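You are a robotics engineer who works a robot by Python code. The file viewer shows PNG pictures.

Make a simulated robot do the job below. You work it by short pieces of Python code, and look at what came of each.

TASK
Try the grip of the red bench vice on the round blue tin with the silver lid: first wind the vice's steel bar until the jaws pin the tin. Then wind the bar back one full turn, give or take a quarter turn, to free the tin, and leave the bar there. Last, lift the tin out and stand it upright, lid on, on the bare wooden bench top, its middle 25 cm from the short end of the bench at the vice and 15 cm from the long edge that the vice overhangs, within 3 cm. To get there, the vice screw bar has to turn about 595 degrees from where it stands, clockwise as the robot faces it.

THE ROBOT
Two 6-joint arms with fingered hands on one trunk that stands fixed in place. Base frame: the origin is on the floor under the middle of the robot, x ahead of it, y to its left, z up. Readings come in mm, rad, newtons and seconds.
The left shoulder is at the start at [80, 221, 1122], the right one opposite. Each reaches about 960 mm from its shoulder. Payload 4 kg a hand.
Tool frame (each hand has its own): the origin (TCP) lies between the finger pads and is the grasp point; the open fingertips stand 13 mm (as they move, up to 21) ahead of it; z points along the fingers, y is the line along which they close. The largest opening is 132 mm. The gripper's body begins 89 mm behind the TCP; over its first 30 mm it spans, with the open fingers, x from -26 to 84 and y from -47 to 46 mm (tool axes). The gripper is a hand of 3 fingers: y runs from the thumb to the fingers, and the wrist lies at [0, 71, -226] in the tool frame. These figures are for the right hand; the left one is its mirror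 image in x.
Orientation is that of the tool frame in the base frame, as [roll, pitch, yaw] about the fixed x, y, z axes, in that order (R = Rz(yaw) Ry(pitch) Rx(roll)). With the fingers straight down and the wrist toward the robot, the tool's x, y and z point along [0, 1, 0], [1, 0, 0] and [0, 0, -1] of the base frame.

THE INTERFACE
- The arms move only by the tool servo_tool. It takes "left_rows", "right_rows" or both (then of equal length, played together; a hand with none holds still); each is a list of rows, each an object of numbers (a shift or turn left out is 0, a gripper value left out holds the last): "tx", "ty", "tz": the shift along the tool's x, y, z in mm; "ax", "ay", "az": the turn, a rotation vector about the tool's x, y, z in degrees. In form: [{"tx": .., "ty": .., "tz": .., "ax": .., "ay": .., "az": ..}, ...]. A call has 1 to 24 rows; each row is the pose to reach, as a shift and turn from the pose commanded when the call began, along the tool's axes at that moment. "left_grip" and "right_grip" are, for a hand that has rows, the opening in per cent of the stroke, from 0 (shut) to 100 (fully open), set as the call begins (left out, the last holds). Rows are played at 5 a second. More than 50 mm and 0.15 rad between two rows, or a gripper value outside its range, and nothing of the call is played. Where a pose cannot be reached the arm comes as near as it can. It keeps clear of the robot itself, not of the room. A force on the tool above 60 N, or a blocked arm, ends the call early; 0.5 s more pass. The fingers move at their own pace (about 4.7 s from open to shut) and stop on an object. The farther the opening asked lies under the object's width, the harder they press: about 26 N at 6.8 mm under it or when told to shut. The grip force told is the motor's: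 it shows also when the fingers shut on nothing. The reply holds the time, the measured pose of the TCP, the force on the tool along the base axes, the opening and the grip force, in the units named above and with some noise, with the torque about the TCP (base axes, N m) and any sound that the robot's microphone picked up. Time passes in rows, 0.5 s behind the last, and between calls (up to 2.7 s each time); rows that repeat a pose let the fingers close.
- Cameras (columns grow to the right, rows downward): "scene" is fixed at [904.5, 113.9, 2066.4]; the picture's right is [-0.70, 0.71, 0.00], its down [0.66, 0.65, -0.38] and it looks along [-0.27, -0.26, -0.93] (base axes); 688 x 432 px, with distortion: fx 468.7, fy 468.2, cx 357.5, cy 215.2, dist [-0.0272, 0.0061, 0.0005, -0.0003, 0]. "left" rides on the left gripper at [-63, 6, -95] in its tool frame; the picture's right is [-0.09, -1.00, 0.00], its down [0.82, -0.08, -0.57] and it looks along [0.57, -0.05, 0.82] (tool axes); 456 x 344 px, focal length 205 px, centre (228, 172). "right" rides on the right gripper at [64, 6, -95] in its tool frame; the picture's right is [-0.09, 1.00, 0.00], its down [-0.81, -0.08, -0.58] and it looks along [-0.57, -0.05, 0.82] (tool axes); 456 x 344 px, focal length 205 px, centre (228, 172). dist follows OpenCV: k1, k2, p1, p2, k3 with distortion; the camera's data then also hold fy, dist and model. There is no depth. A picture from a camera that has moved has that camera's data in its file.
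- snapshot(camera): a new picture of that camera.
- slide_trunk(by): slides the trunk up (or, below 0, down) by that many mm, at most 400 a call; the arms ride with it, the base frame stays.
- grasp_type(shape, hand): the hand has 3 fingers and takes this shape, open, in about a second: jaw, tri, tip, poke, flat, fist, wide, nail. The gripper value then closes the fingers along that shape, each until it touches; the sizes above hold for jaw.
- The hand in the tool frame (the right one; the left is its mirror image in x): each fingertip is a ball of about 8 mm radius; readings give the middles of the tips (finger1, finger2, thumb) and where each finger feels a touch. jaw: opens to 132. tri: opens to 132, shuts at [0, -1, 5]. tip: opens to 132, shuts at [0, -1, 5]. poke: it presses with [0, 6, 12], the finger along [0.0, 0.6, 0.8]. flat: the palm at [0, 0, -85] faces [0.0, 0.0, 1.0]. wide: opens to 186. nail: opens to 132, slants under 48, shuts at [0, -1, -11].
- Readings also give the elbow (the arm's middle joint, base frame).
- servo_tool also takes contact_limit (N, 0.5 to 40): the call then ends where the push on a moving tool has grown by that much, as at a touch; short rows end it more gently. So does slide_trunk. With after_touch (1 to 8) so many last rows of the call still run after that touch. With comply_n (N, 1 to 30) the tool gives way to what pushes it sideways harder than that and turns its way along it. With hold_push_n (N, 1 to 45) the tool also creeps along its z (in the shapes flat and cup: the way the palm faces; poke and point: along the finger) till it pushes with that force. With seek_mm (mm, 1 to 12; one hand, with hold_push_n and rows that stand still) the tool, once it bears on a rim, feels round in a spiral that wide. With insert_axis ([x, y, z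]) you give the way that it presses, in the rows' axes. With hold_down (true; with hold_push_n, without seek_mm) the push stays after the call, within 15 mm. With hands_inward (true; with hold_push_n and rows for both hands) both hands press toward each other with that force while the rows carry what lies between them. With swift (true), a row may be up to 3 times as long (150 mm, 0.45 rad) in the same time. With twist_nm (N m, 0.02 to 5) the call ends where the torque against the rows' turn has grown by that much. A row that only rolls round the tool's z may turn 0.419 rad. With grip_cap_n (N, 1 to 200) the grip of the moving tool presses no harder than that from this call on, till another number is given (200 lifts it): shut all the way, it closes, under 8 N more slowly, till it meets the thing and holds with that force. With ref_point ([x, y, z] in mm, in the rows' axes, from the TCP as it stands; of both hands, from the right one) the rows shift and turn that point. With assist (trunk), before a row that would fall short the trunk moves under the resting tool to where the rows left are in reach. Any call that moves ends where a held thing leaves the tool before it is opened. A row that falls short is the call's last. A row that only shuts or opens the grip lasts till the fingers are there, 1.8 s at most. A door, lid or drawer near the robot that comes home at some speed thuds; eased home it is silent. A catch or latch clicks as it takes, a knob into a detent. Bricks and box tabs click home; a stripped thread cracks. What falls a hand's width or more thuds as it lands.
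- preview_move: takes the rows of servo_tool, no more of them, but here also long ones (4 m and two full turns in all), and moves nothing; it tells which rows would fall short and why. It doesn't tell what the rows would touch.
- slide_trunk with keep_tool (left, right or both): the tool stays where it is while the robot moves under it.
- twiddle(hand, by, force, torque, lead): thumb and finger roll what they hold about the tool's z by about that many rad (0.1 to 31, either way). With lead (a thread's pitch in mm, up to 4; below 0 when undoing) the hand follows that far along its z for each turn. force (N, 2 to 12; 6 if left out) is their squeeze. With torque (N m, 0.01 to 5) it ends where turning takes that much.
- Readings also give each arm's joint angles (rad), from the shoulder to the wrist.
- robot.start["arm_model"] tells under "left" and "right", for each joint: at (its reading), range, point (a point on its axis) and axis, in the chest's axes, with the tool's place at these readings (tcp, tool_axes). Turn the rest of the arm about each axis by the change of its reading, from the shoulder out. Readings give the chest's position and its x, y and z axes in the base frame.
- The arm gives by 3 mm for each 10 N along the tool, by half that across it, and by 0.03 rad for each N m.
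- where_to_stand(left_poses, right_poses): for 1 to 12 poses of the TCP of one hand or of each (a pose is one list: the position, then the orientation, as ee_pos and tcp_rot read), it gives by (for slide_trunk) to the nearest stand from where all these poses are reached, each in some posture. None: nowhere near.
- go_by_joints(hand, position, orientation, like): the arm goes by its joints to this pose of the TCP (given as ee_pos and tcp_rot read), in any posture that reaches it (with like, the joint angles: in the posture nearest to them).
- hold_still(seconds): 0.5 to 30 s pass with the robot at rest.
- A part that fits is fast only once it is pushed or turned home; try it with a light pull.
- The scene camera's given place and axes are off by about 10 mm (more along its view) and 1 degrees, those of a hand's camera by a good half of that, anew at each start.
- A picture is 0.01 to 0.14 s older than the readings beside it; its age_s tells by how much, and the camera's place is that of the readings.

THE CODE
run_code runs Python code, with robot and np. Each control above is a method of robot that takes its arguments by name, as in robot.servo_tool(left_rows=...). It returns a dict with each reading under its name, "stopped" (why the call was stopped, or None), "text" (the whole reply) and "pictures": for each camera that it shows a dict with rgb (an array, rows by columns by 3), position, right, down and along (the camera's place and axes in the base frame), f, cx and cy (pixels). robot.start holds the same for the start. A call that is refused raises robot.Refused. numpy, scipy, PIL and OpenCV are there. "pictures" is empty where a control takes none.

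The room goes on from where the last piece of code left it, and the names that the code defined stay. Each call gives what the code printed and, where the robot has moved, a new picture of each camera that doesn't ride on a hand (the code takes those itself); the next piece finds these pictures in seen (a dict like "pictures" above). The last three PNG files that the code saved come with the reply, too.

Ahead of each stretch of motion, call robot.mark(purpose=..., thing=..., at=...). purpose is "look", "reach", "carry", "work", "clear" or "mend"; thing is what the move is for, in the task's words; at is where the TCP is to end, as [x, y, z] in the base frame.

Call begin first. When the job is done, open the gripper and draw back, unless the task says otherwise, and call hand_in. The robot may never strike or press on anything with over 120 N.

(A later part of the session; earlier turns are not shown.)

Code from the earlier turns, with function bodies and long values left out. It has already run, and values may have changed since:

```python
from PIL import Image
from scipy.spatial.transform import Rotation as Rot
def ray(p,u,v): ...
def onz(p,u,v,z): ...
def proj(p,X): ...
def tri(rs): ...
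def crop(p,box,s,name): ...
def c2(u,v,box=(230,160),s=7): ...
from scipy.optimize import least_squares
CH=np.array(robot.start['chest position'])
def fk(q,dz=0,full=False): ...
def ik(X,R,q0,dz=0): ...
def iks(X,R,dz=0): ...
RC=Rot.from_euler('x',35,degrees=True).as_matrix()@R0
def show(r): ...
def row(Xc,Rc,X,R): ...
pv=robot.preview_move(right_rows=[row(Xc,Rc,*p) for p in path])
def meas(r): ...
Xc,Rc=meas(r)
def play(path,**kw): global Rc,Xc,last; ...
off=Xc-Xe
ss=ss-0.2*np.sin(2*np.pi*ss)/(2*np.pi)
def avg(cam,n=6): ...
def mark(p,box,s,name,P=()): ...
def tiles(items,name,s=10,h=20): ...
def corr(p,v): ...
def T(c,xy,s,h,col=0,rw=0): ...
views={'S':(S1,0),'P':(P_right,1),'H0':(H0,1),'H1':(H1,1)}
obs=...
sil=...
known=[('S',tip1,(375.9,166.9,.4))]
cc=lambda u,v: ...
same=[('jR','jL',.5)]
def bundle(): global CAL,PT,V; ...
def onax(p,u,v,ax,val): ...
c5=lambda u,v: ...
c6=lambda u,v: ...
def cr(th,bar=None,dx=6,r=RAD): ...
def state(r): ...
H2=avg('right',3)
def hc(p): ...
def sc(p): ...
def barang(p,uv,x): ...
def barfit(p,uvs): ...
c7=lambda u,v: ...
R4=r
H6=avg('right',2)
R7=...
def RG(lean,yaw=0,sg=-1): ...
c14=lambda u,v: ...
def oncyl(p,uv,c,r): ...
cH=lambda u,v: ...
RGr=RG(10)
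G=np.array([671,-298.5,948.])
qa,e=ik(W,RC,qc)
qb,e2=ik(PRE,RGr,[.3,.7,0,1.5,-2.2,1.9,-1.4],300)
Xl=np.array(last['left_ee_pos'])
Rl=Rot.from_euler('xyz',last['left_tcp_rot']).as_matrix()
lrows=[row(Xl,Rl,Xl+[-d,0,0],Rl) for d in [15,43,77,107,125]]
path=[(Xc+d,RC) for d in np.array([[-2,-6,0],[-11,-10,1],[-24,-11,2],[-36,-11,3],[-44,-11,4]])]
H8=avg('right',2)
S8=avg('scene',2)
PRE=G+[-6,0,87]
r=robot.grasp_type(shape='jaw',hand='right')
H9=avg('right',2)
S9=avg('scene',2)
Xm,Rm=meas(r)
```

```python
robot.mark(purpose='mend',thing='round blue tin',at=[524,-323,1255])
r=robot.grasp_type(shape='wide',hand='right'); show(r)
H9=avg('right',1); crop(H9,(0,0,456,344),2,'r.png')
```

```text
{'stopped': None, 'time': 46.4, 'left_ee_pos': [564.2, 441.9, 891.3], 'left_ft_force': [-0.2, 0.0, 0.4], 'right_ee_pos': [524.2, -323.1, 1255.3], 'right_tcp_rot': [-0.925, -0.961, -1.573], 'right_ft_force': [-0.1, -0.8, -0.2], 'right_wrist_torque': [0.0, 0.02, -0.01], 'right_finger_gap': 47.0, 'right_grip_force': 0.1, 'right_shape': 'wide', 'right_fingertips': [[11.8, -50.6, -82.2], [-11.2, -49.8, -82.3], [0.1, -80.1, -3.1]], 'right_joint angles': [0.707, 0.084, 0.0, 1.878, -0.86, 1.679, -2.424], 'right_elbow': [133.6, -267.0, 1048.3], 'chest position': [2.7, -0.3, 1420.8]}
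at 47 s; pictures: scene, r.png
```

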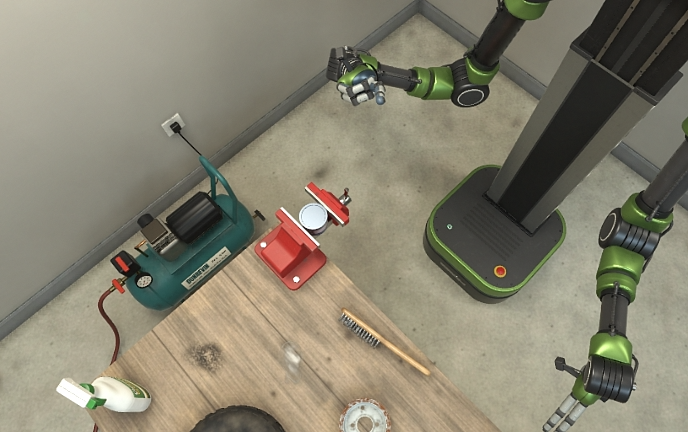

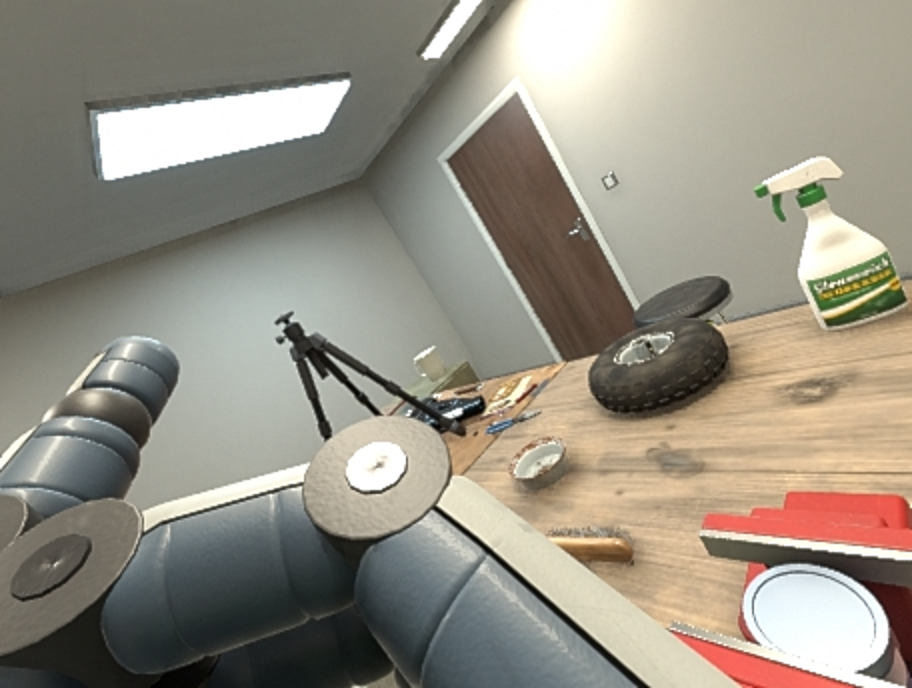

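```python
r=robot.grasp_type(shape='poke',hand='right'); show(r)
H9=avg('right',1); crop(H9,(0,0,456,344),2,'r.png')
```

```text
{'stopped': None, 'time': 51.0, 'left_ee_pos': [564.2, 441.9, 891.3], 'left_ft_force': [0.1, -0.1, 0.3], 'right_ee_pos': [524.2, -323.1, 1255.3], 'right_tcp_rot': [-0.925, -0.961, -1.573], 'right_ft_force': [0.1, 0.1, -0.1], 'right_wrist_torque': [-0.02, 0.0, 0.0], 'right_finger_gap': 0.2, 'right_grip_force': 0.1, 'right_shape': 'poke', 'right_fingertips': [[12.3, -12.9, -37.3], [-11.4, -13.2, -36.6], [0.0, 31.7, -20.0]], 'right_joint angles': [0.707, 0.084, 0.0, 1.878, -0.86, 1.679, -2.424], 'right_elbow': [133.6, -267.0, 1048.3], 'chest position': [2.7, -0.3, 1420.8]}
at 51 s; pictures: scene, r.png
```

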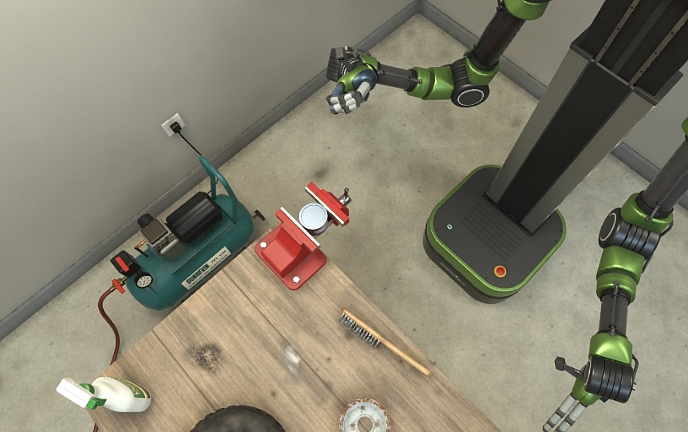

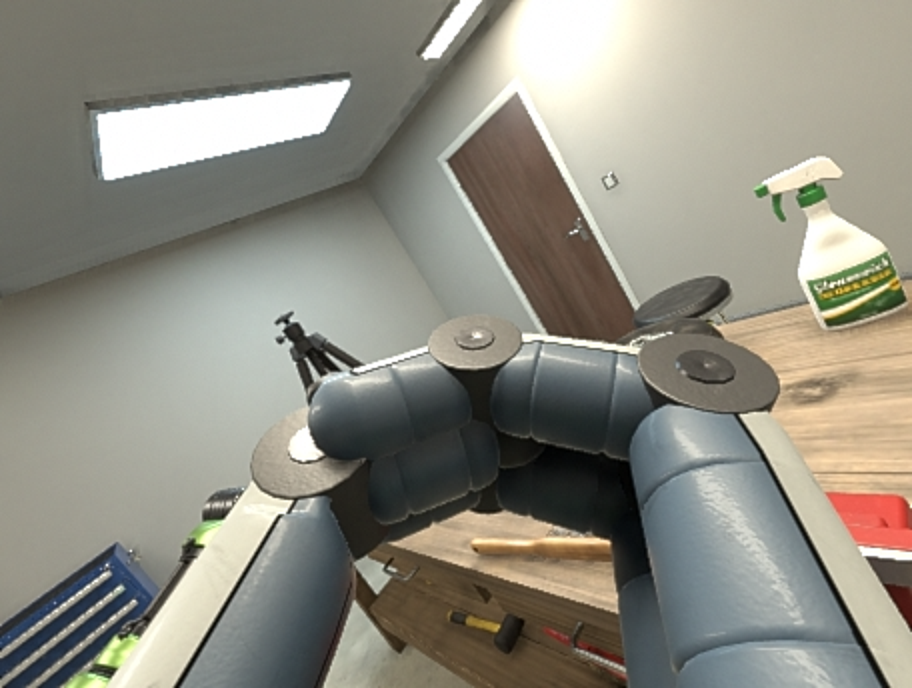

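```python
import re
Xm,Rm=meas(r)
def tipsnow():
    t=robot.preview_move(right_rows=[dict(tx=0)])['text']; a=np.array(eval(t.split('(base frame):')[-1].strip().split('\n')[0]))
    return ((a-Xm)@Rm).round(0).tolist()
ims=[]
for i in range(6):
    s=robot.snapshot(camera='right'); ims.append(s['pictures']['right']['rgb']); print(s.get('time'),tipsnow())
Image.fromarray(np.vstack([np.hstack(ims[:3]),np.hstack(ims[3:])])).save('r.png')
p=hc(H9)
def tl(p,uv,x):
    o,w=ray(p,*uv);o=Rm.T@(o-Xm);w=Rm.T@w;return (o+w*(x-o[0])/w[0]).round(1)
print('knuckle',tl(p,(353,185),23),'dip',tl(p,(237,169),22),'thumb mid',tl(p,(155,222),11))
crop(avg('scene',3),(315,40,395,125),10,'a.png')
```

```text
None [[13.0, -13.0, -37.0], [-12.0, -13.0, -37.0], [0.0, 31.0, -21.0]]
None [[13.0, -13.0, -37.0], [-12.0, -13.0, -37.0], [0.0, 31.0, -21.0]]
None [[13.0, -13.0, -37.0], [-12.0, -13.0, -37.0], [0.0, 31.0, -21.0]]
None [[13.0, -13.0, -37.0], [-12.0, -13.0, -37.0], [0.0, 31.0, -21.0]]
None [[13.0, -13.0, -37.0], [-12.0, -13.0, -37.0], [0.0, 31.0, -21.0]]
None [[13.0, -13.0, -37.0], [-12.0, -13.0, -37.0], [0.0, 31.0, -21.0]]
knuckle [ 23.   36.8 -44.8] dip [ 22.    7.6 -32.7] thumb mid [ 11.  -18.9 -42.8]
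at 51 s; pictures: scene, r.png, a.png
```

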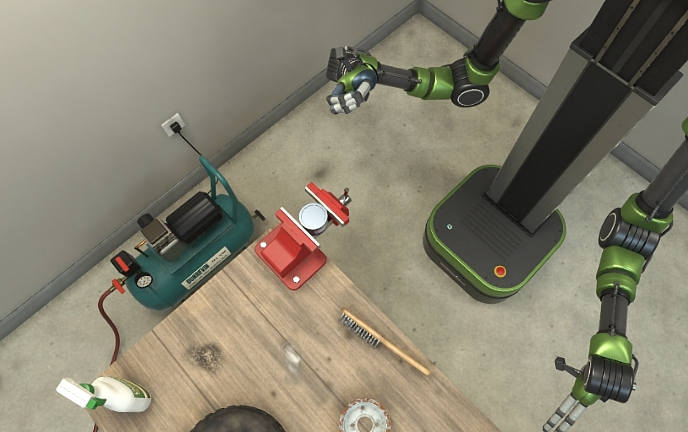

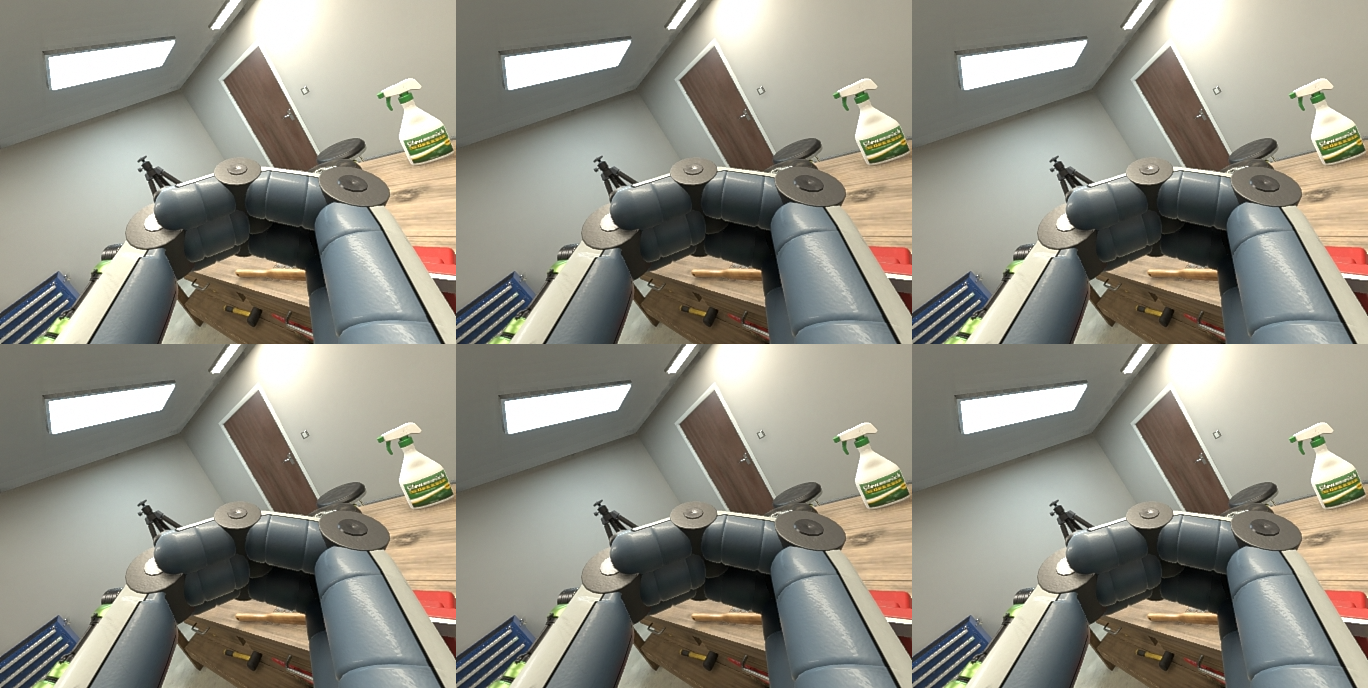

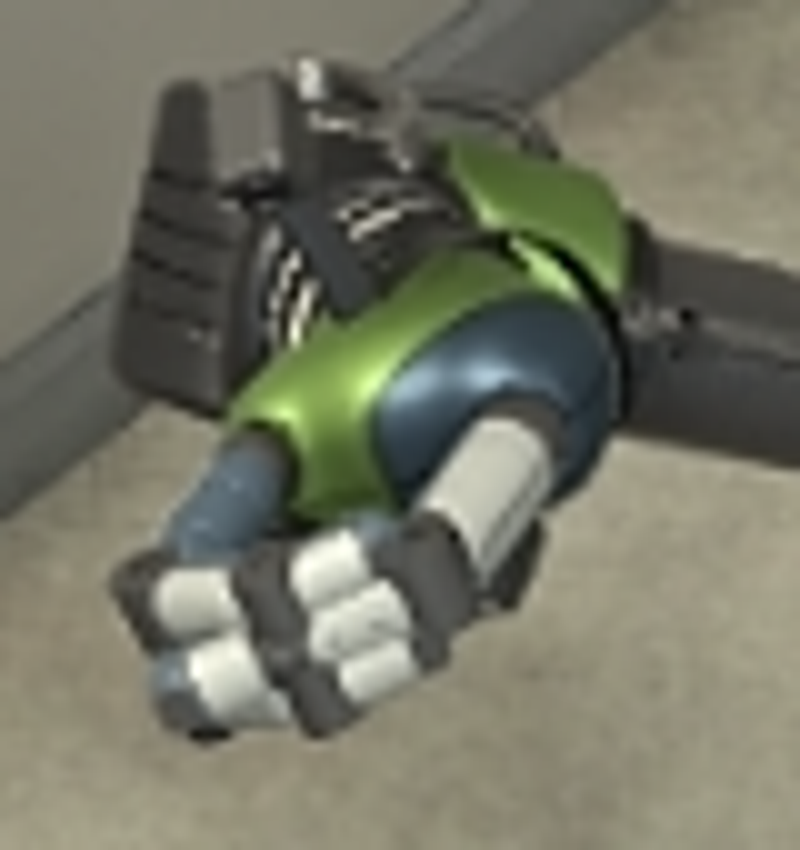

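```python
r=robot.grasp_type(shape='wide',hand='right'); show(r)
ims=[]
for i in range(3):
    s=robot.snapshot(camera='right'); ims.append(s['pictures']['right']['rgb']); print(tipsnow())
Image.fromarray(np.hstack(ims)).save('r.png')
```

```text
{'stopped': None, 'time': 51.9, 'left_ee_pos': [564.2, 441.9, 891.3], 'left_ft_force': [-0.1, 0.2, 0.0], 'right_ee_pos': [524.1, -323.1, 1255.4], 'right_tcp_rot': [-0.925, -0.961, -1.573], 'right_ft_force': [0.2, 0.3, 0.8], 'right_wrist_torque': [-0.01, 0.02, 0.01], 'right_finger_gap': 186.1, 'right_grip_force': 0.1, 'right_shape': 'wide', 'right_fingertips': [[12.1, 98.6, -8.7], [-13.4, 100.0, -10.4], [0.4, -102.4, -14.5]], 'right_joint angles': [0.707, 0.084, 0.0, 1.878, -0.86, 1.679, -2.424], 'right_elbow': [133.6, -267.0, 1048.3], 'chest position': [2.7, -0.3, 1420.8]}
[[12.0, 98.0, -9.0], [-12.0, 101.0, -10.0], [-0.0, -102.0, -14.0]]
[[12.0, 98.0, -9.0], [-12.0, 101.0, -10.0], [-0.0, -102.0, -14.0]]
[[12.0, 98.0, -9.0], [-12.0, 101.0, -10.0], [-0.0, -102.0, -14.0]]
at 52 s; pictures: scene, r.png
```

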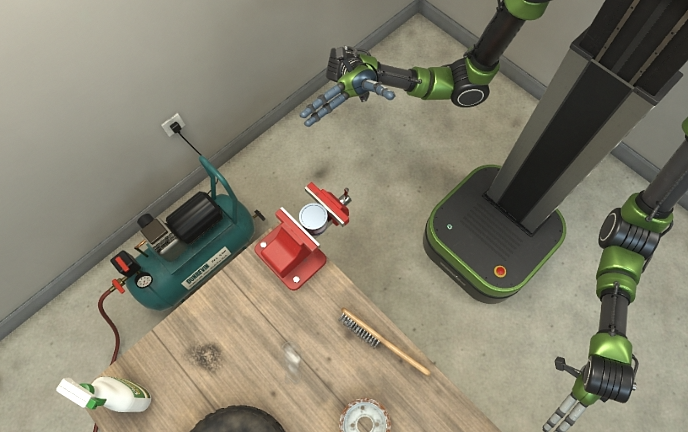

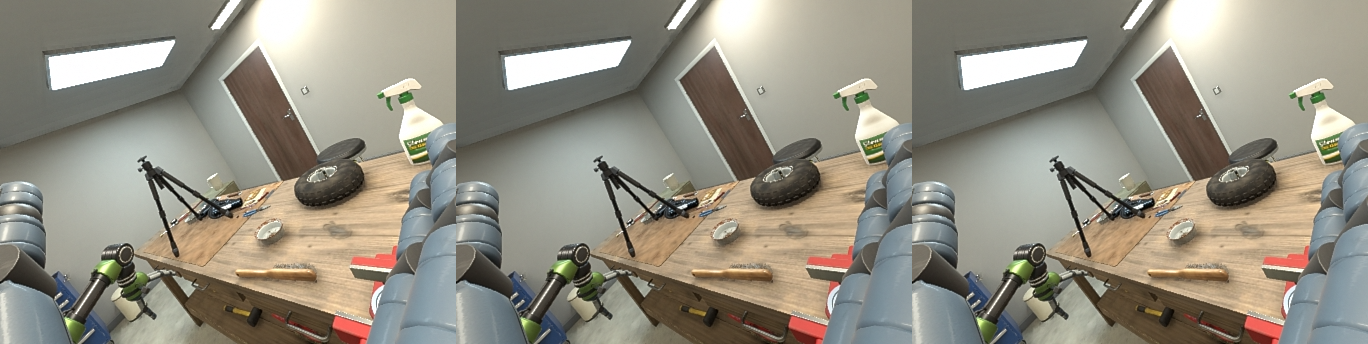

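```python
Xc,Rc=meas(r); qa=np.array(r['right_joint angles']); DZ=r['chest position'][2]-CH[2]
qb,e=ik(PRE,RGr,qb,DZ); off=Xc-fk(qa,DZ)[0]
ss=np.linspace(0,1,18)[1:]; ss=ss-0.3*np.sin(2*np.pi*ss)/(2*np.pi)
path=[(fk(qa+(qb-qa)*s,DZ)[0]+off*(1-s)+[0,0,14*np.sin(np.pi*s)],Rot.from_matrix(fk(qa+(qb-qa)*s,DZ)[1]).as_matrix()) for s in ss]
path[-1]=(PRE,RGr)
print(max(np.linalg.norm(Rot.from_matrix(path[i][1].T@path[i+1][1]).as_rotvec()) for i in range(len(path)-1)))
pv=robot.preview_move(right_rows=[row(Xc,Rc,*p) for p in path])['text']; print(pv)
if 'every row is in reach' in pv:
    robot.mark(purpose='reach',thing='round blue tin',at=PRE.tolist())
    r=play(path,right_grip=54); show(r)
    H9=avg('right',3); S9=avg('scene',2); R9=r
    mark(hc(H9),(0,0,456,344),3,'r.png',[np.array([669.3,-298,972])+[36.5*np.cos(a),36.5*np.sin(a),0] for a in np.arange(12)*np.pi/6])
```

```text
0.13952838120798
every row is in reach
right fingertips at the last pose, as now bent (base frame): [[675.0, -398.0, 1046.0], [652.0, -400.0, 1043.0], [663.0, -197.0, 1049.0]]
{'stopped': None, 'time': 56.1, 'left_ee_pos': [564.1, 442.0, 891.3], 'left_ft_force': [-0.5, -0.3, -0.3], 'right_ee_pos': [665.8, -299.2, 1035.4], 'right_tcp_rot': [3.14, -0.177, 0.0], 'right_ft_force': [0.2, 0.5, 0.8], 'right_wrist_torque': [0.03, 0.01, -0.01], 'right_finger_gap': 100.8, 'right_grip_force': 0.1, 'right_shape': 'wide', 'right_fingertips': [[11.8, 57.4, 4.8], [-11.7, 57.8, 5.2], [0.0, -59.6, 3.8]], 'right_joint angles': [0.267, 0.599, 0.0, 1.457, -2.351, 1.967, -1.552], 'right_elbow': [311.0, -285.7, 1131.7], "right joints allow a turn about the tool's z of": [1.222, 0.0], 'chest position': [4.1, -0.9, 1421.3]}
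at 56 s; pictures: scene, r.png
```

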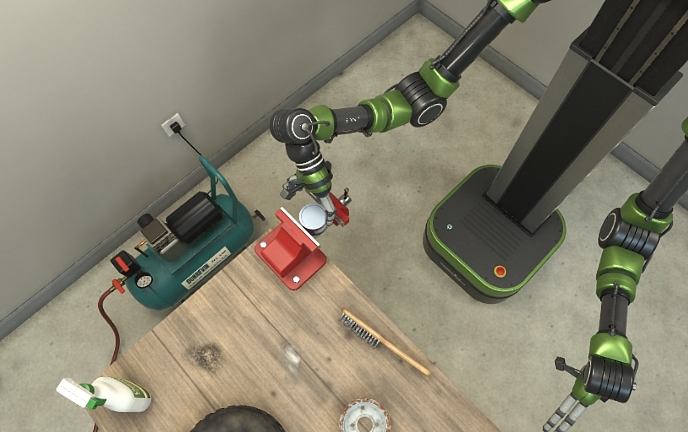

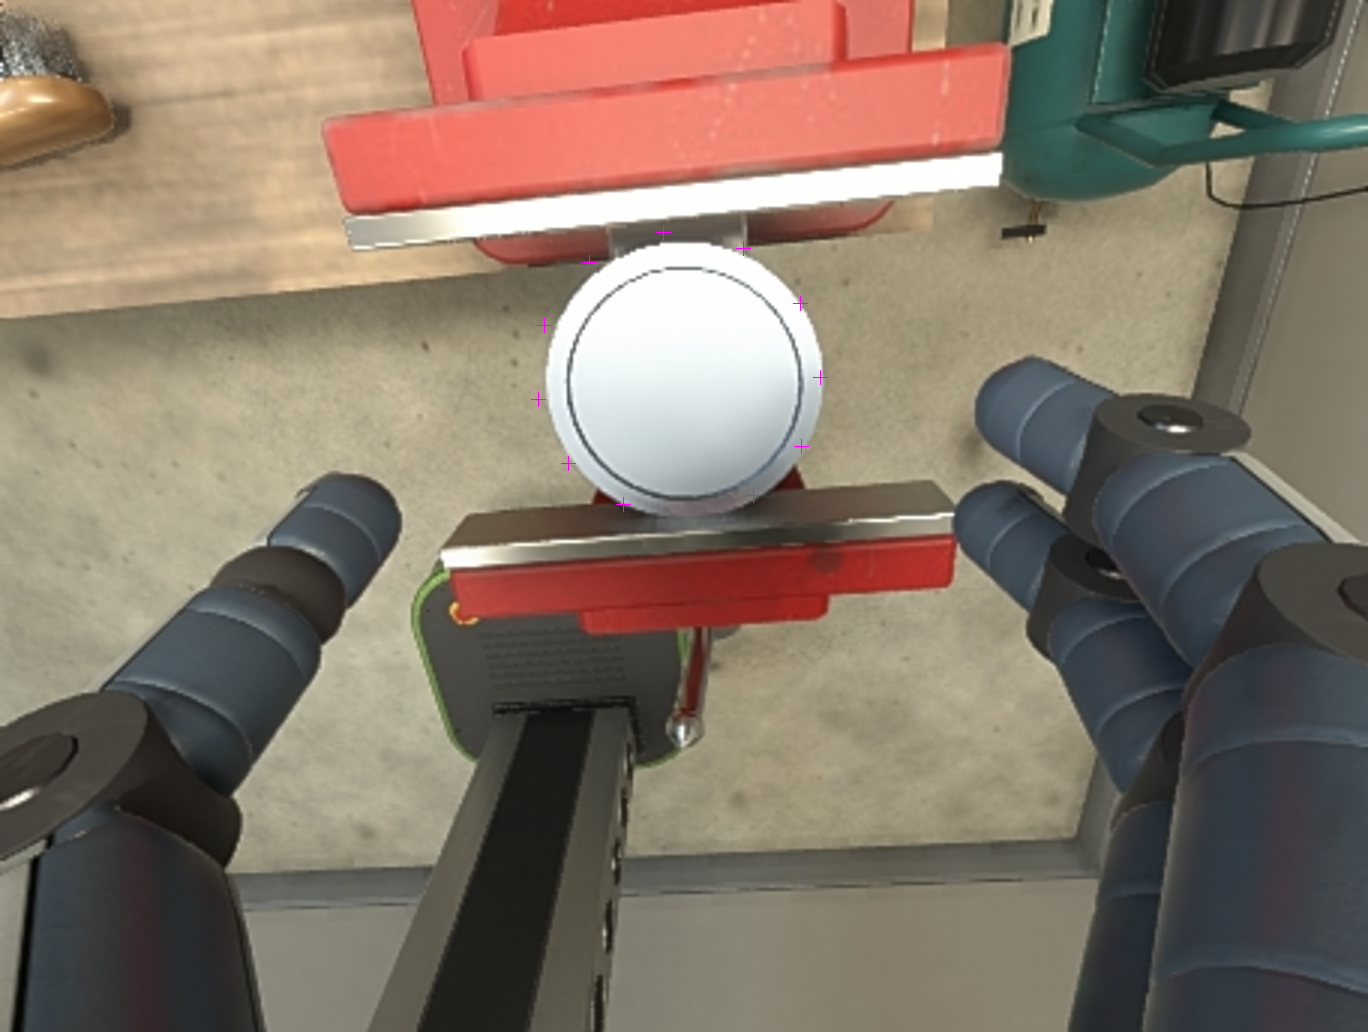

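```python
c3=lambda u,v:c2(u,v,(0,0),3); cx2=lambda u,v:c2(u,v,(0,0),2)
views.update({'H9':(H9,1),'H2':(H2,1),'H8':(H8,1),'H6':(H6,1)})
obs['fixL']={'S':(*c14(488,1045),.5),'H9':(*c3(352,251),.7)}
obs['fixR']={'S':(*c2(363,330),.5),'H9':(*c3(1001,184),.7),'H8':(*cx2(745,57),1.2),'H6':(*cx2(703,57),1.2)}
obs['movL']={'S':(*c14(810,760),.5),'H9':(*c3(441,551),.7)}
obs['movR']={'S':(*c14(277,250),.5),'H9':(*c3(955,512),.8)}
obs['bartop']={'H8':(212.5,129,1),'H9':(*c3(685,731),.7)}
obs['near']={'H2':(*cH(1043,253),1),'H9':(*c3(932,222),1)}
obs['far'].update({'H2':(*cH(1187,88),1),'H8':(*cx2(879,94),1),'H6':(*cx2(877,96),1)})
obs['bolt'].update({'H8':(*cx2(831,206),1.2),'H6':(*cx2(815,226),1.2)})
obs['fc']['H9']=(*c3(1076,838),1)
same+= [('fixL','jL',.5),('fixR','jL',.5),('movL','jL',.5),('movR','jL',.5),('near','far',1)]
X9,Rm9=meas(R9); f9=R9['right_fingertips']
sil+=[('H9',X9+Rm9@f9[2],[c3(*x) for x in [(345,473),(385,487),(402,520)]]),('H9',X9+Rm9@f9[0],[c3(*x) for x in [(1030,356),(990,376),(975,410)]]),('H9',X9+Rm9@f9[1],[c3(*x) for x in [(1003,481),(967,496),(953,525)]])]
X7,Rm7=meas(R7); known.append(('S',X7+Rm7@R7['right_fingertips'][2],(*c14(770,298),.5)))
X4,Rm4=meas(R4); known.append(('S',X4+Rm4@R4['right_fingertips'][2],(*c7(522,595),.5)))
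bundle()
p=V['H9']
for z in [968,972,976]:
    L=np.array([onz(p,*c3(u,v),z) for u,v in [(546,385),(685,241),(823,378),(688,517),(585,283),(783,280),(783,478),(588,480)]])
    s=least_squares(lambda c:np.linalg.norm(L[:,:2]-c[:2],axis=1)-c[2],[670,-300,35])
    L=np.array([onz(V['S'],*c14(u,v),z) for u,v in [(195,650),(400,459),(598,640),(395,835),(255,513),(540,512),(540,778),(252,782)]])
    s2=least_squares(lambda c:np.linalg.norm(L[:,:2]-c[:2],axis=1)-c[2],[670,-300,35]);print(z,s.x,s2.x)
for uv in [c2(690,692),(495,425),c2(0,712),c2(285,480),(150.2,330.2)]: print(onz(V['S'],*uv,PT['near'][2]).round())
```

```text
res bolt H6 [-2.022  0.601]
  res far H6 [-1.673 -0.857]
  sil [ 1.693  1.248  0.66   0.182 -0.025]
  sil [-0.098 -0.243 -0.118 -0.149 -0.408]
  sil [0.511 0.757 0.451 0.476]
  sil [ 1.433  0.232 -0.8   -1.141 -0.996]
  sil [-1.014  0.059  1.365]
  sil [-1.616 -0.898  0.115]
  sil [-1.545 -1.057  0.121]
  known [-0.36   0.018]
  known [0.006 0.319]
  known [0.282 0.079]
cost 30.857538474434048 [-0.342 -5.665  8.976  0.463 -0.82  -1.072  2.657 -1.429 10.935 -0.242 -0.05  -0.434  8.236] [3.803 4.132 5.179 0.198 0.171 0.13  0.375 0.457 0.666 0.148 0.111 0.125 0.278]
B [ 555.9 -224.2  916.4] [0.9 0.8 0.8]
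A [ 555.4 -372.6  890.6] [1.3 0.8 1.3]
hubf [ 544.6 -301.1  902.4] [2.4 1.3 1.1]
jR [ 604.6 -369.9  979.7] [1.7 0.8 0.7]
jL [ 606.  -229.8  979.7] [1.5 1.3 0.6]
bolt [ 799.9 -367.3  877.8] [1.6 0.8 1. ]
trig [1255.2 -261.1 1059.3] [3.6 2.3 3.1]
far [1376.8 -398.3  855.7] [4.5 1.8 1.1]
brush [766.1 -95.2 869.7] [2.6 2.5 3.5]
led [ 148.9 -135.7  260.4] [2.9 2.8 9.1]
s1 [  658.2 -1185.9   497.3] [3.4 8.8 9.4]
s2 [  736.8 -1184.2   499.2] [3.6 8.5 9. ]
fc [ -841.2 -1189.7    -0. ] [6.6 7.2 2. ]
fixL [ 708.8 -227.8  979.8] [0.6 0.7 0.8]
fixR [ 709.9 -370.7  979.4] [0.5 0.6 0.6]
movL [ 631.8 -228.2  979.7] [0.8 0.7 0.8]
movR [ 633.  -368.7  979.7] [0.8 0.7 0.8]
bartop [ 559.5 -290.6  977.7] [1.  0.7 0.7]
near [ 700.9 -398.3  856. ] [1.2 0.6 0.7]
968 [ 667.767 -299.163   36.696] [ 667.598 -299.979   36.659]
972 [ 668.743 -299.334   35.786] [ 668.444 -298.487   36.524]
976 [ 669.719 -299.505   34.876] [ 669.29  -296.994   36.39 ]
[ 698. -221.  856.]
[697. 355. 856.]
[ 893. -400.  856.]
[ 753. -396.  856.]
[1153. -398.  856.]
at 56 s; pictures: none, as the robot has not moved
```

```python
G=np.array([669.,-299.3,945.])
path=[(PRE+(G-PRE)*s,RGr) for s in [.12,.36,.62,.82,.94,1]]
robot.mark(purpose='reach',thing='round blue tin',at=G.tolist())
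r=play(path,right_grip=48); show(r)
if r['stopped'] is None and np.linalg.norm(r['right_ft_force'])<4:
    r=play([(G,RGr)],right_grip=25,grip_cap_n=14); show(r)
H10=avg('right',2); crop(H10,(0,0,456,344),2,'r.png'); crop(avg('scene',2),(260,130,390,260),7,'a.png')
```

```text
{'stopped': None, 'time': 57.8, 'left_ee_pos': [564.2, 442.1, 891.3], 'left_ft_force': [-0.5, 0.5, -0.1], 'right_ee_pos': [669.4, -298.7, 945.8], 'right_tcp_rot': [3.142, -0.177, 0.0], 'right_ft_force': [0.1, -0.6, 0.3], 'right_wrist_torque': [-0.02, 0.01, -0.03], 'right_finger_gap': 88.0, 'right_grip_force': 0.0, 'right_shape': 'wide', 'right_fingertips': [[12.5, 52.7, 5.5], [-11.9, 52.0, 4.7], [0.3, -53.5, 4.5]], 'right_joint angles': [0.267, 0.543, 0.0, 1.283, -2.403, 1.799, -1.719], 'right_elbow': [297.1, -283.4, 1122.5], "right joints allow a turn about the tool's z of": [1.396, -0.349], 'chest position': [4.1, -0.8, 1421.3]}
{'stopped': None, 'time': 59.1, 'left_ee_pos': [564.3, 442.1, 891.2], 'left_ft_force': [0.3, -0.6, -0.1], 'right_ee_pos': [669.5, -298.4, 945.7], 'right_tcp_rot': [3.142, -0.177, 0.0], 'right_ft_force': [0.8, 0.8, -0.7], 'right_mean force': [0.16, 0.02, 0.16], 'right_wrist_torque': [-0.06, 0.0, 0.0], 'right_finger_gap': 60.4, 'right_grip_force': 14.2, 'right_shape': 'wide', 'right_fingertips': [[12.2, 38.6, 5.2], [-12.2, 39.2, 5.0], [0.9, -37.5, 4.2]], 'right_touch': [[9.8, 34.3, 4.9], [-9.6, 34.0, 5.2], [0.5, -32.0, 3.3]], 'right_joint angles': [0.267, 0.541, 0.0, 1.283, -2.403, 1.799, -1.719], 'right_elbow': [297.1, -283.4, 1122.5], "right joints allow a turn about the tool's z of": [1.396, -0.349], 'chest position': [4.4, -0.7, 1421.2]}
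at 59 s; pictures: scene, r.png, a.png
```

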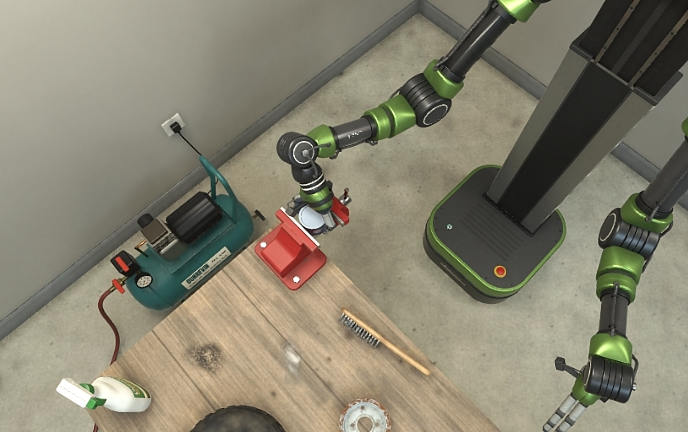

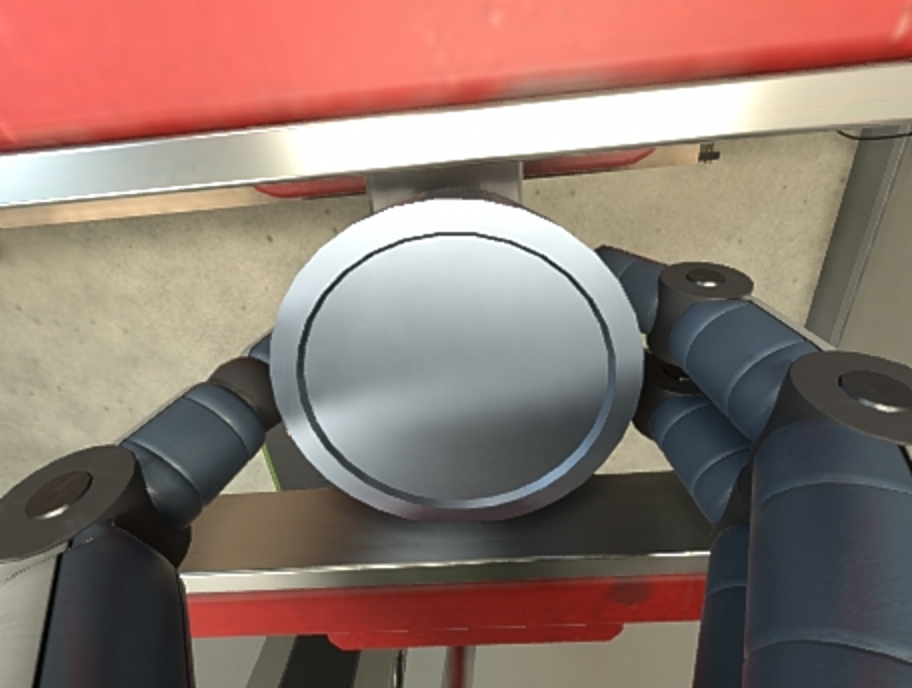

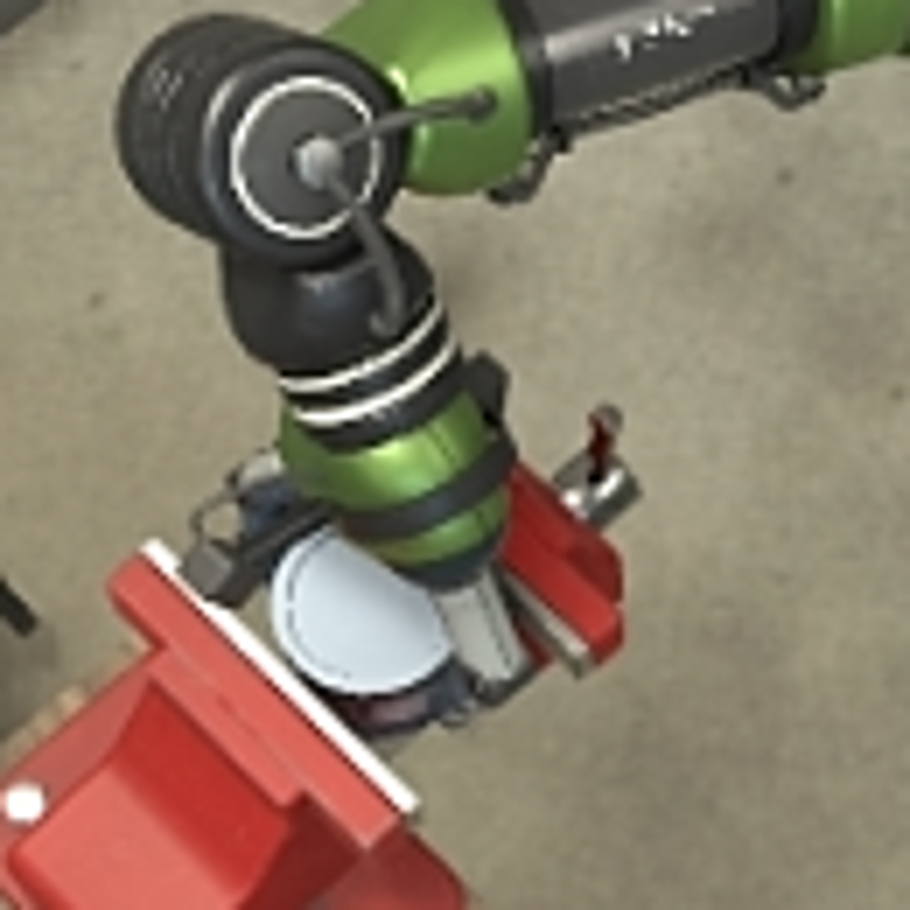

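```python
TGT=np.array([848.5,-148.,856.]); YAW=-50; RP=RG(10,YAW); TC=np.array([0,1.5,4.5])
OVER=np.r_[(TGT-RP@TC)[:2],1050.]
path=[(G+[.7,0,h],RGr) for h in [4,13,28,47,67]]
A=G+[.7,0,84]
for s in [.015,.08,.19,.33,.48,.63,.77,.89,.97,1]:
    X=A+(OVER-A)*s; X[2]=A[2]+(OVER[2]-A[2])*np.sin(s*np.pi/2)**.8; path.append((X,RG(10,YAW*s)))
q=np.array(last['right_joint angles'])
for p in path:
    q,e=ik(*p,q,DZ); print(p[0].round(),q.round(2),round(e,1))
pv=robot.preview_move(right_rows=[row(Xc,Rc,*p) for p in path])['text']; print(pv)
if 'every row is in reach' in pv:
    robot.mark(purpose='carry',thing='round blue tin',at=[OVER[0],OVER[1],884.])
    r=play(path); show(r)
    H11=avg('right',2); S11=avg('scene',2); mark(hc(H11),(0,0,456,344),2,'r.png',[TGT]); crop(S11,(220,160,460,400),4,'a.png')
```

```text
[ 670. -299.  949.] [ 0.26  0.55  0.    1.27 -2.4   1.8  -1.71] 0.0
[ 670. -299.  958.] [ 0.26  0.56  0.    1.29 -2.4   1.82 -1.7 ] 0.0
[ 670. -299.  973.] [ 0.26  0.57  0.    1.32 -2.39  1.85 -1.67] 0.0
[ 670. -299.  992.] [ 0.26  0.58  0.    1.36 -2.38  1.88 -1.64] 0.0
[ 670. -299. 1012.] [ 0.26  0.59  0.    1.39 -2.37  1.92 -1.6 ] 0.0
[ 672. -297. 1030.] [ 0.26  0.61  0.    1.41 -2.36  1.93 -1.56] 0.0
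[ 684. -287. 1033.] [ 0.23  0.63  0.    1.39 -2.38  1.88 -1.5 ] 0.0
[ 704. -270. 1037.] [ 0.19  0.66  0.    1.36 -2.42  1.79 -1.42] 0.0
[ 729. -249. 1041.] [ 0.14  0.7   0.    1.3  -2.47  1.68 -1.31] 0.0
[ 756. -226. 1045.] [ 0.09  0.75  0.    1.21 -2.54  1.55 -1.19] 0.0
[ 783. -203. 1047.] [ 0.03  0.81  0.    1.11 -2.62  1.42 -1.07] 0.0
[ 808. -182. 1049.] [-0.01  0.88  0.    0.97 -2.7   1.29 -0.95] 0.0
[ 829. -163. 1050.] [-0.05  0.97  0.    0.81 -2.77  1.16 -0.85] 0.0
[ 844. -151. 1050.] [-0.08  1.04  0.    0.67 -2.81  1.06 -0.78] 0.0
[ 849. -146. 1050.] [-0.09  1.08  0.    0.59 -2.83  1.02 -0.75] 0.0
every row is in reach
right fingertips at the last pose, as now bent (base frame): [[828.0, -181.0, 1048.0], [812.0, -163.0, 1043.0], [879.0, -123.0, 1046.0]]
{'stopped': None, 'time': 63.4, 'left_ee_pos': [564.0, 442.5, 891.3], 'left_ft_force': [-0.2, 0.6, 0.0], 'right_ee_pos': [850.3, -146.9, 1049.9], 'right_tcp_rot': [3.141, -0.175, -0.875], 'right_ft_force': [0.0, -0.7, -2.0], 'right_wrist_torque': [-0.01, -0.02, -0.01], 'right_finger_gap': 60.4, 'right_grip_force': 14.2, 'right_shape': 'wide', 'right_fingertips': [[12.2, 38.6, 5.2], [-12.2, 39.2, 5.0], [0.9, -37.5, 4.2]], 'right_touch': [[10.1, 33.9, 5.0], [-10.1, 33.2, 4.4], [0.2, -32.2, 3.8]], 'right_joint angles': [-0.084, 1.047, 0.0, 0.654, -2.836, 1.045, -0.74], 'right_elbow': [419.8, -192.1, 1266.8], "right joints allow a turn about the tool's z of": [0.0, -0.349], 'chest position': [4.9, 1.3, 1421.2]}
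at 63 s; pictures: scene, r.png, a.png
```

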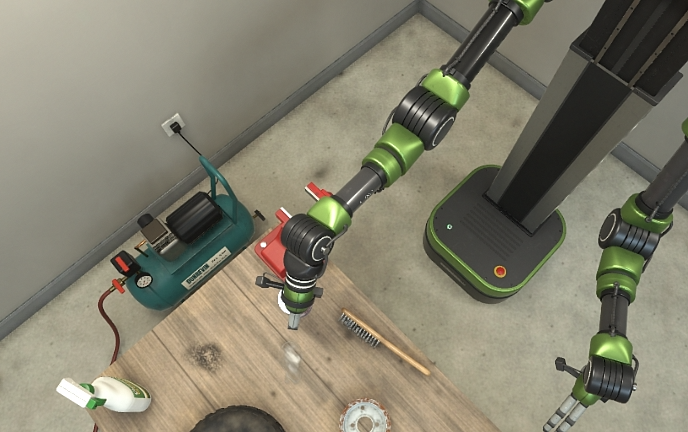

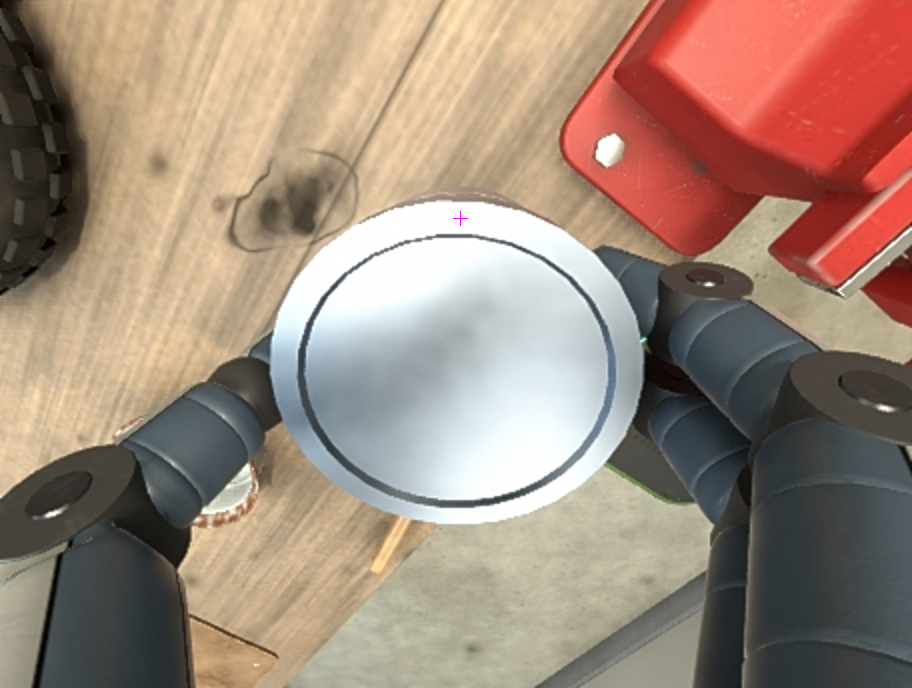

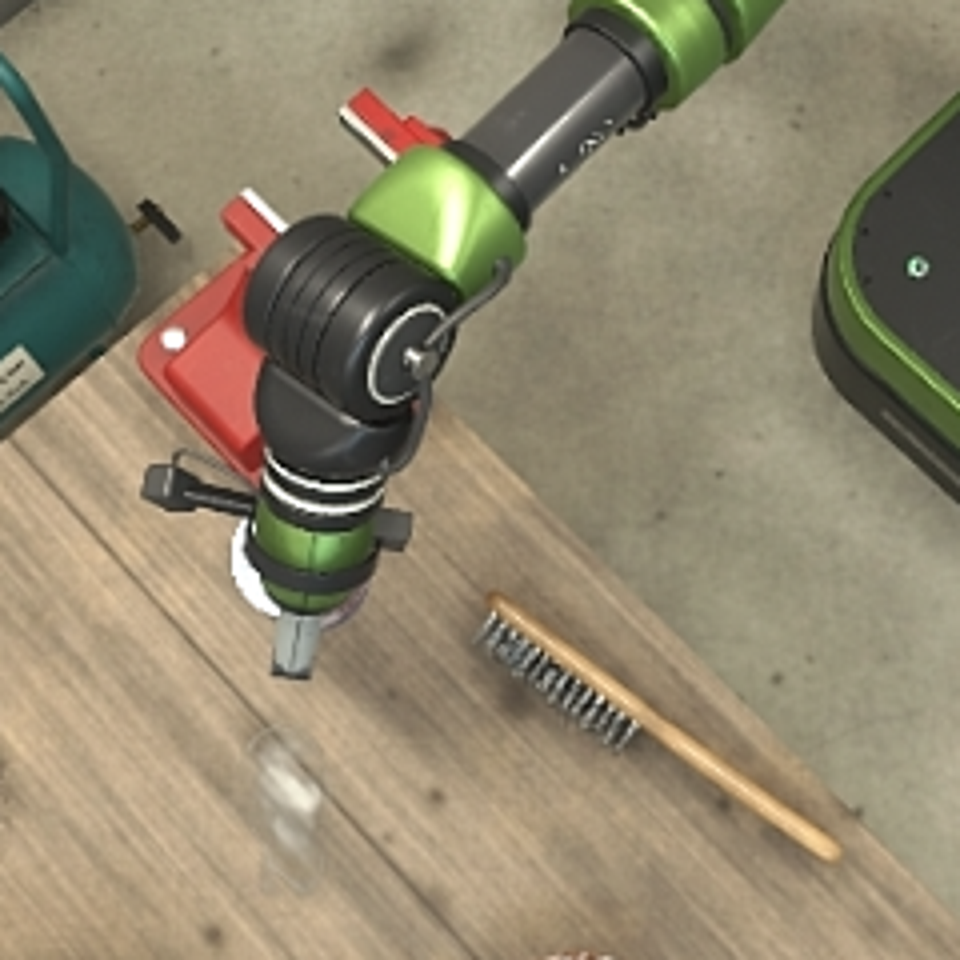

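```python
r=robot.slide_trunk(by=-154); show(r)
assert r['stopped'] is None
Xc=Xc+[0,0,-154]
path=[(Xc+[0,0,-d],RP) for d in [3,6,8,9.5,11,12.5,14,15.5,17,18.5,20]]
pv=robot.preview_move(right_rows=[row(Xc,Rc,*p) for p in path])['text']; print(pv)
if 'every row is in reach' in pv:
    r=play(path,contact_limit=3); print(r['text'])
H12=avg('right',2); mark(hc(H12),(0,0,456,344),2,'r.png'); crop(avg('scene',2),(220,160,460,400),4,'a.png')
```

```text
{'stopped': None, 'time': 65.9, 'left_ee_pos': [564.5, 443.1, 738.4], 'left_ft_force': [0.3, -0.6, 0.8], 'right_ee_pos': [848.9, -148.1, 895.1], 'right_tcp_rot': [3.141, -0.175, -0.875], 'right_ft_force': [-0.2, 0.0, -2.3], 'right_wrist_torque': [0.0, 0.01, 0.0], 'right_finger_gap': 60.4, 'right_grip_force': 13.9, 'right_shape': 'wide', 'right_fingertips': [[12.2, 38.6, 5.2], [-12.2, 39.2, 5.0], [0.9, -37.5, 4.2]], 'right_touch': [[9.9, 34.2, 5.1], [-10.1, 34.0, 5.7], [0.1, -32.4, 4.4]], 'right_joint angles': [-0.084, 1.047, 0.0, 0.654, -2.834, 1.045, -0.74], 'right_elbow': [423.1, -192.7, 1112.2], 'chest position': [4.0, 0.3, 1268.1]}
every row is in reach
right fingertips at the last pose, as now bent (base frame): [[827.0, -182.0, 873.0], [812.0, -163.0, 869.0], [879.0, -123.0, 872.0]]
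time: 68.3
left_ee_pos: [563.7, 443.3, 739.0]
left_tcp_rot: [2.669, -0.163, 1.609]
left_ft_force: [-0.3, -0.2, -0.5]
left_wrist_torque: [0.02, 0.01, -0.01]
left_finger_gap: 131.9
left_grip_force: 0.0
left_shape: jaw
left_fingertips: [[-12.2, 73.9, 4.8], [12.7, 73.4, 5.4], [-0.3, -75.1, 3.2]]
left_joint angles: [0.391, 0.274, 0.0, 1.56, -0.248, -1.981, -0.415]
left_elbow: [207.8, 271.9, 916.1]
right_ee_pos: [848.9, -148.0, 884.2]
right_tcp_rot: [3.139, -0.175, -0.875]
right_ft_force: [-0.4, 0.4, -1.5]
right_wrist_torque: [-0.02, 0.02, 0.02]
right_finger_gap: 60.3
right_grip_force: 13.6
right_shape: wide
right_fingertips: [[12.2, 38.6, 5.2], [-12.2, 39.2, 5.0], [0.9, -37.5, 4.2]]
right_touch: [[10.2, 34.1, 5.2], [-9.9, 33.5, 4.7], [-0.3, -32.0, 3.9]]
right_joint angles: [-0.084, 1.049, 0.0, 0.616, -2.827, 1.012, -0.754]
right_elbow: [423.1, -192.7, 1112.2]
right joints allow a turn about the tool's z of: [0.0, -0.175]
trunk travel left (down, up): [-521.0, 319.0]
chest position: [4.1, 0.4, 1268.0]
chest axes: [[1.0, 0.0001, -0.0037], [-0.0001, 1.0, -0.0007], [0.0037, 0.0007, 1.0]]
stopped in row 9 (right hand): the force on the tool changed by as much as was asked; the commanded pose now lies on the row's line, as far along as the tool got
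at 68 s; pictures: scene, r.png, a.png
```

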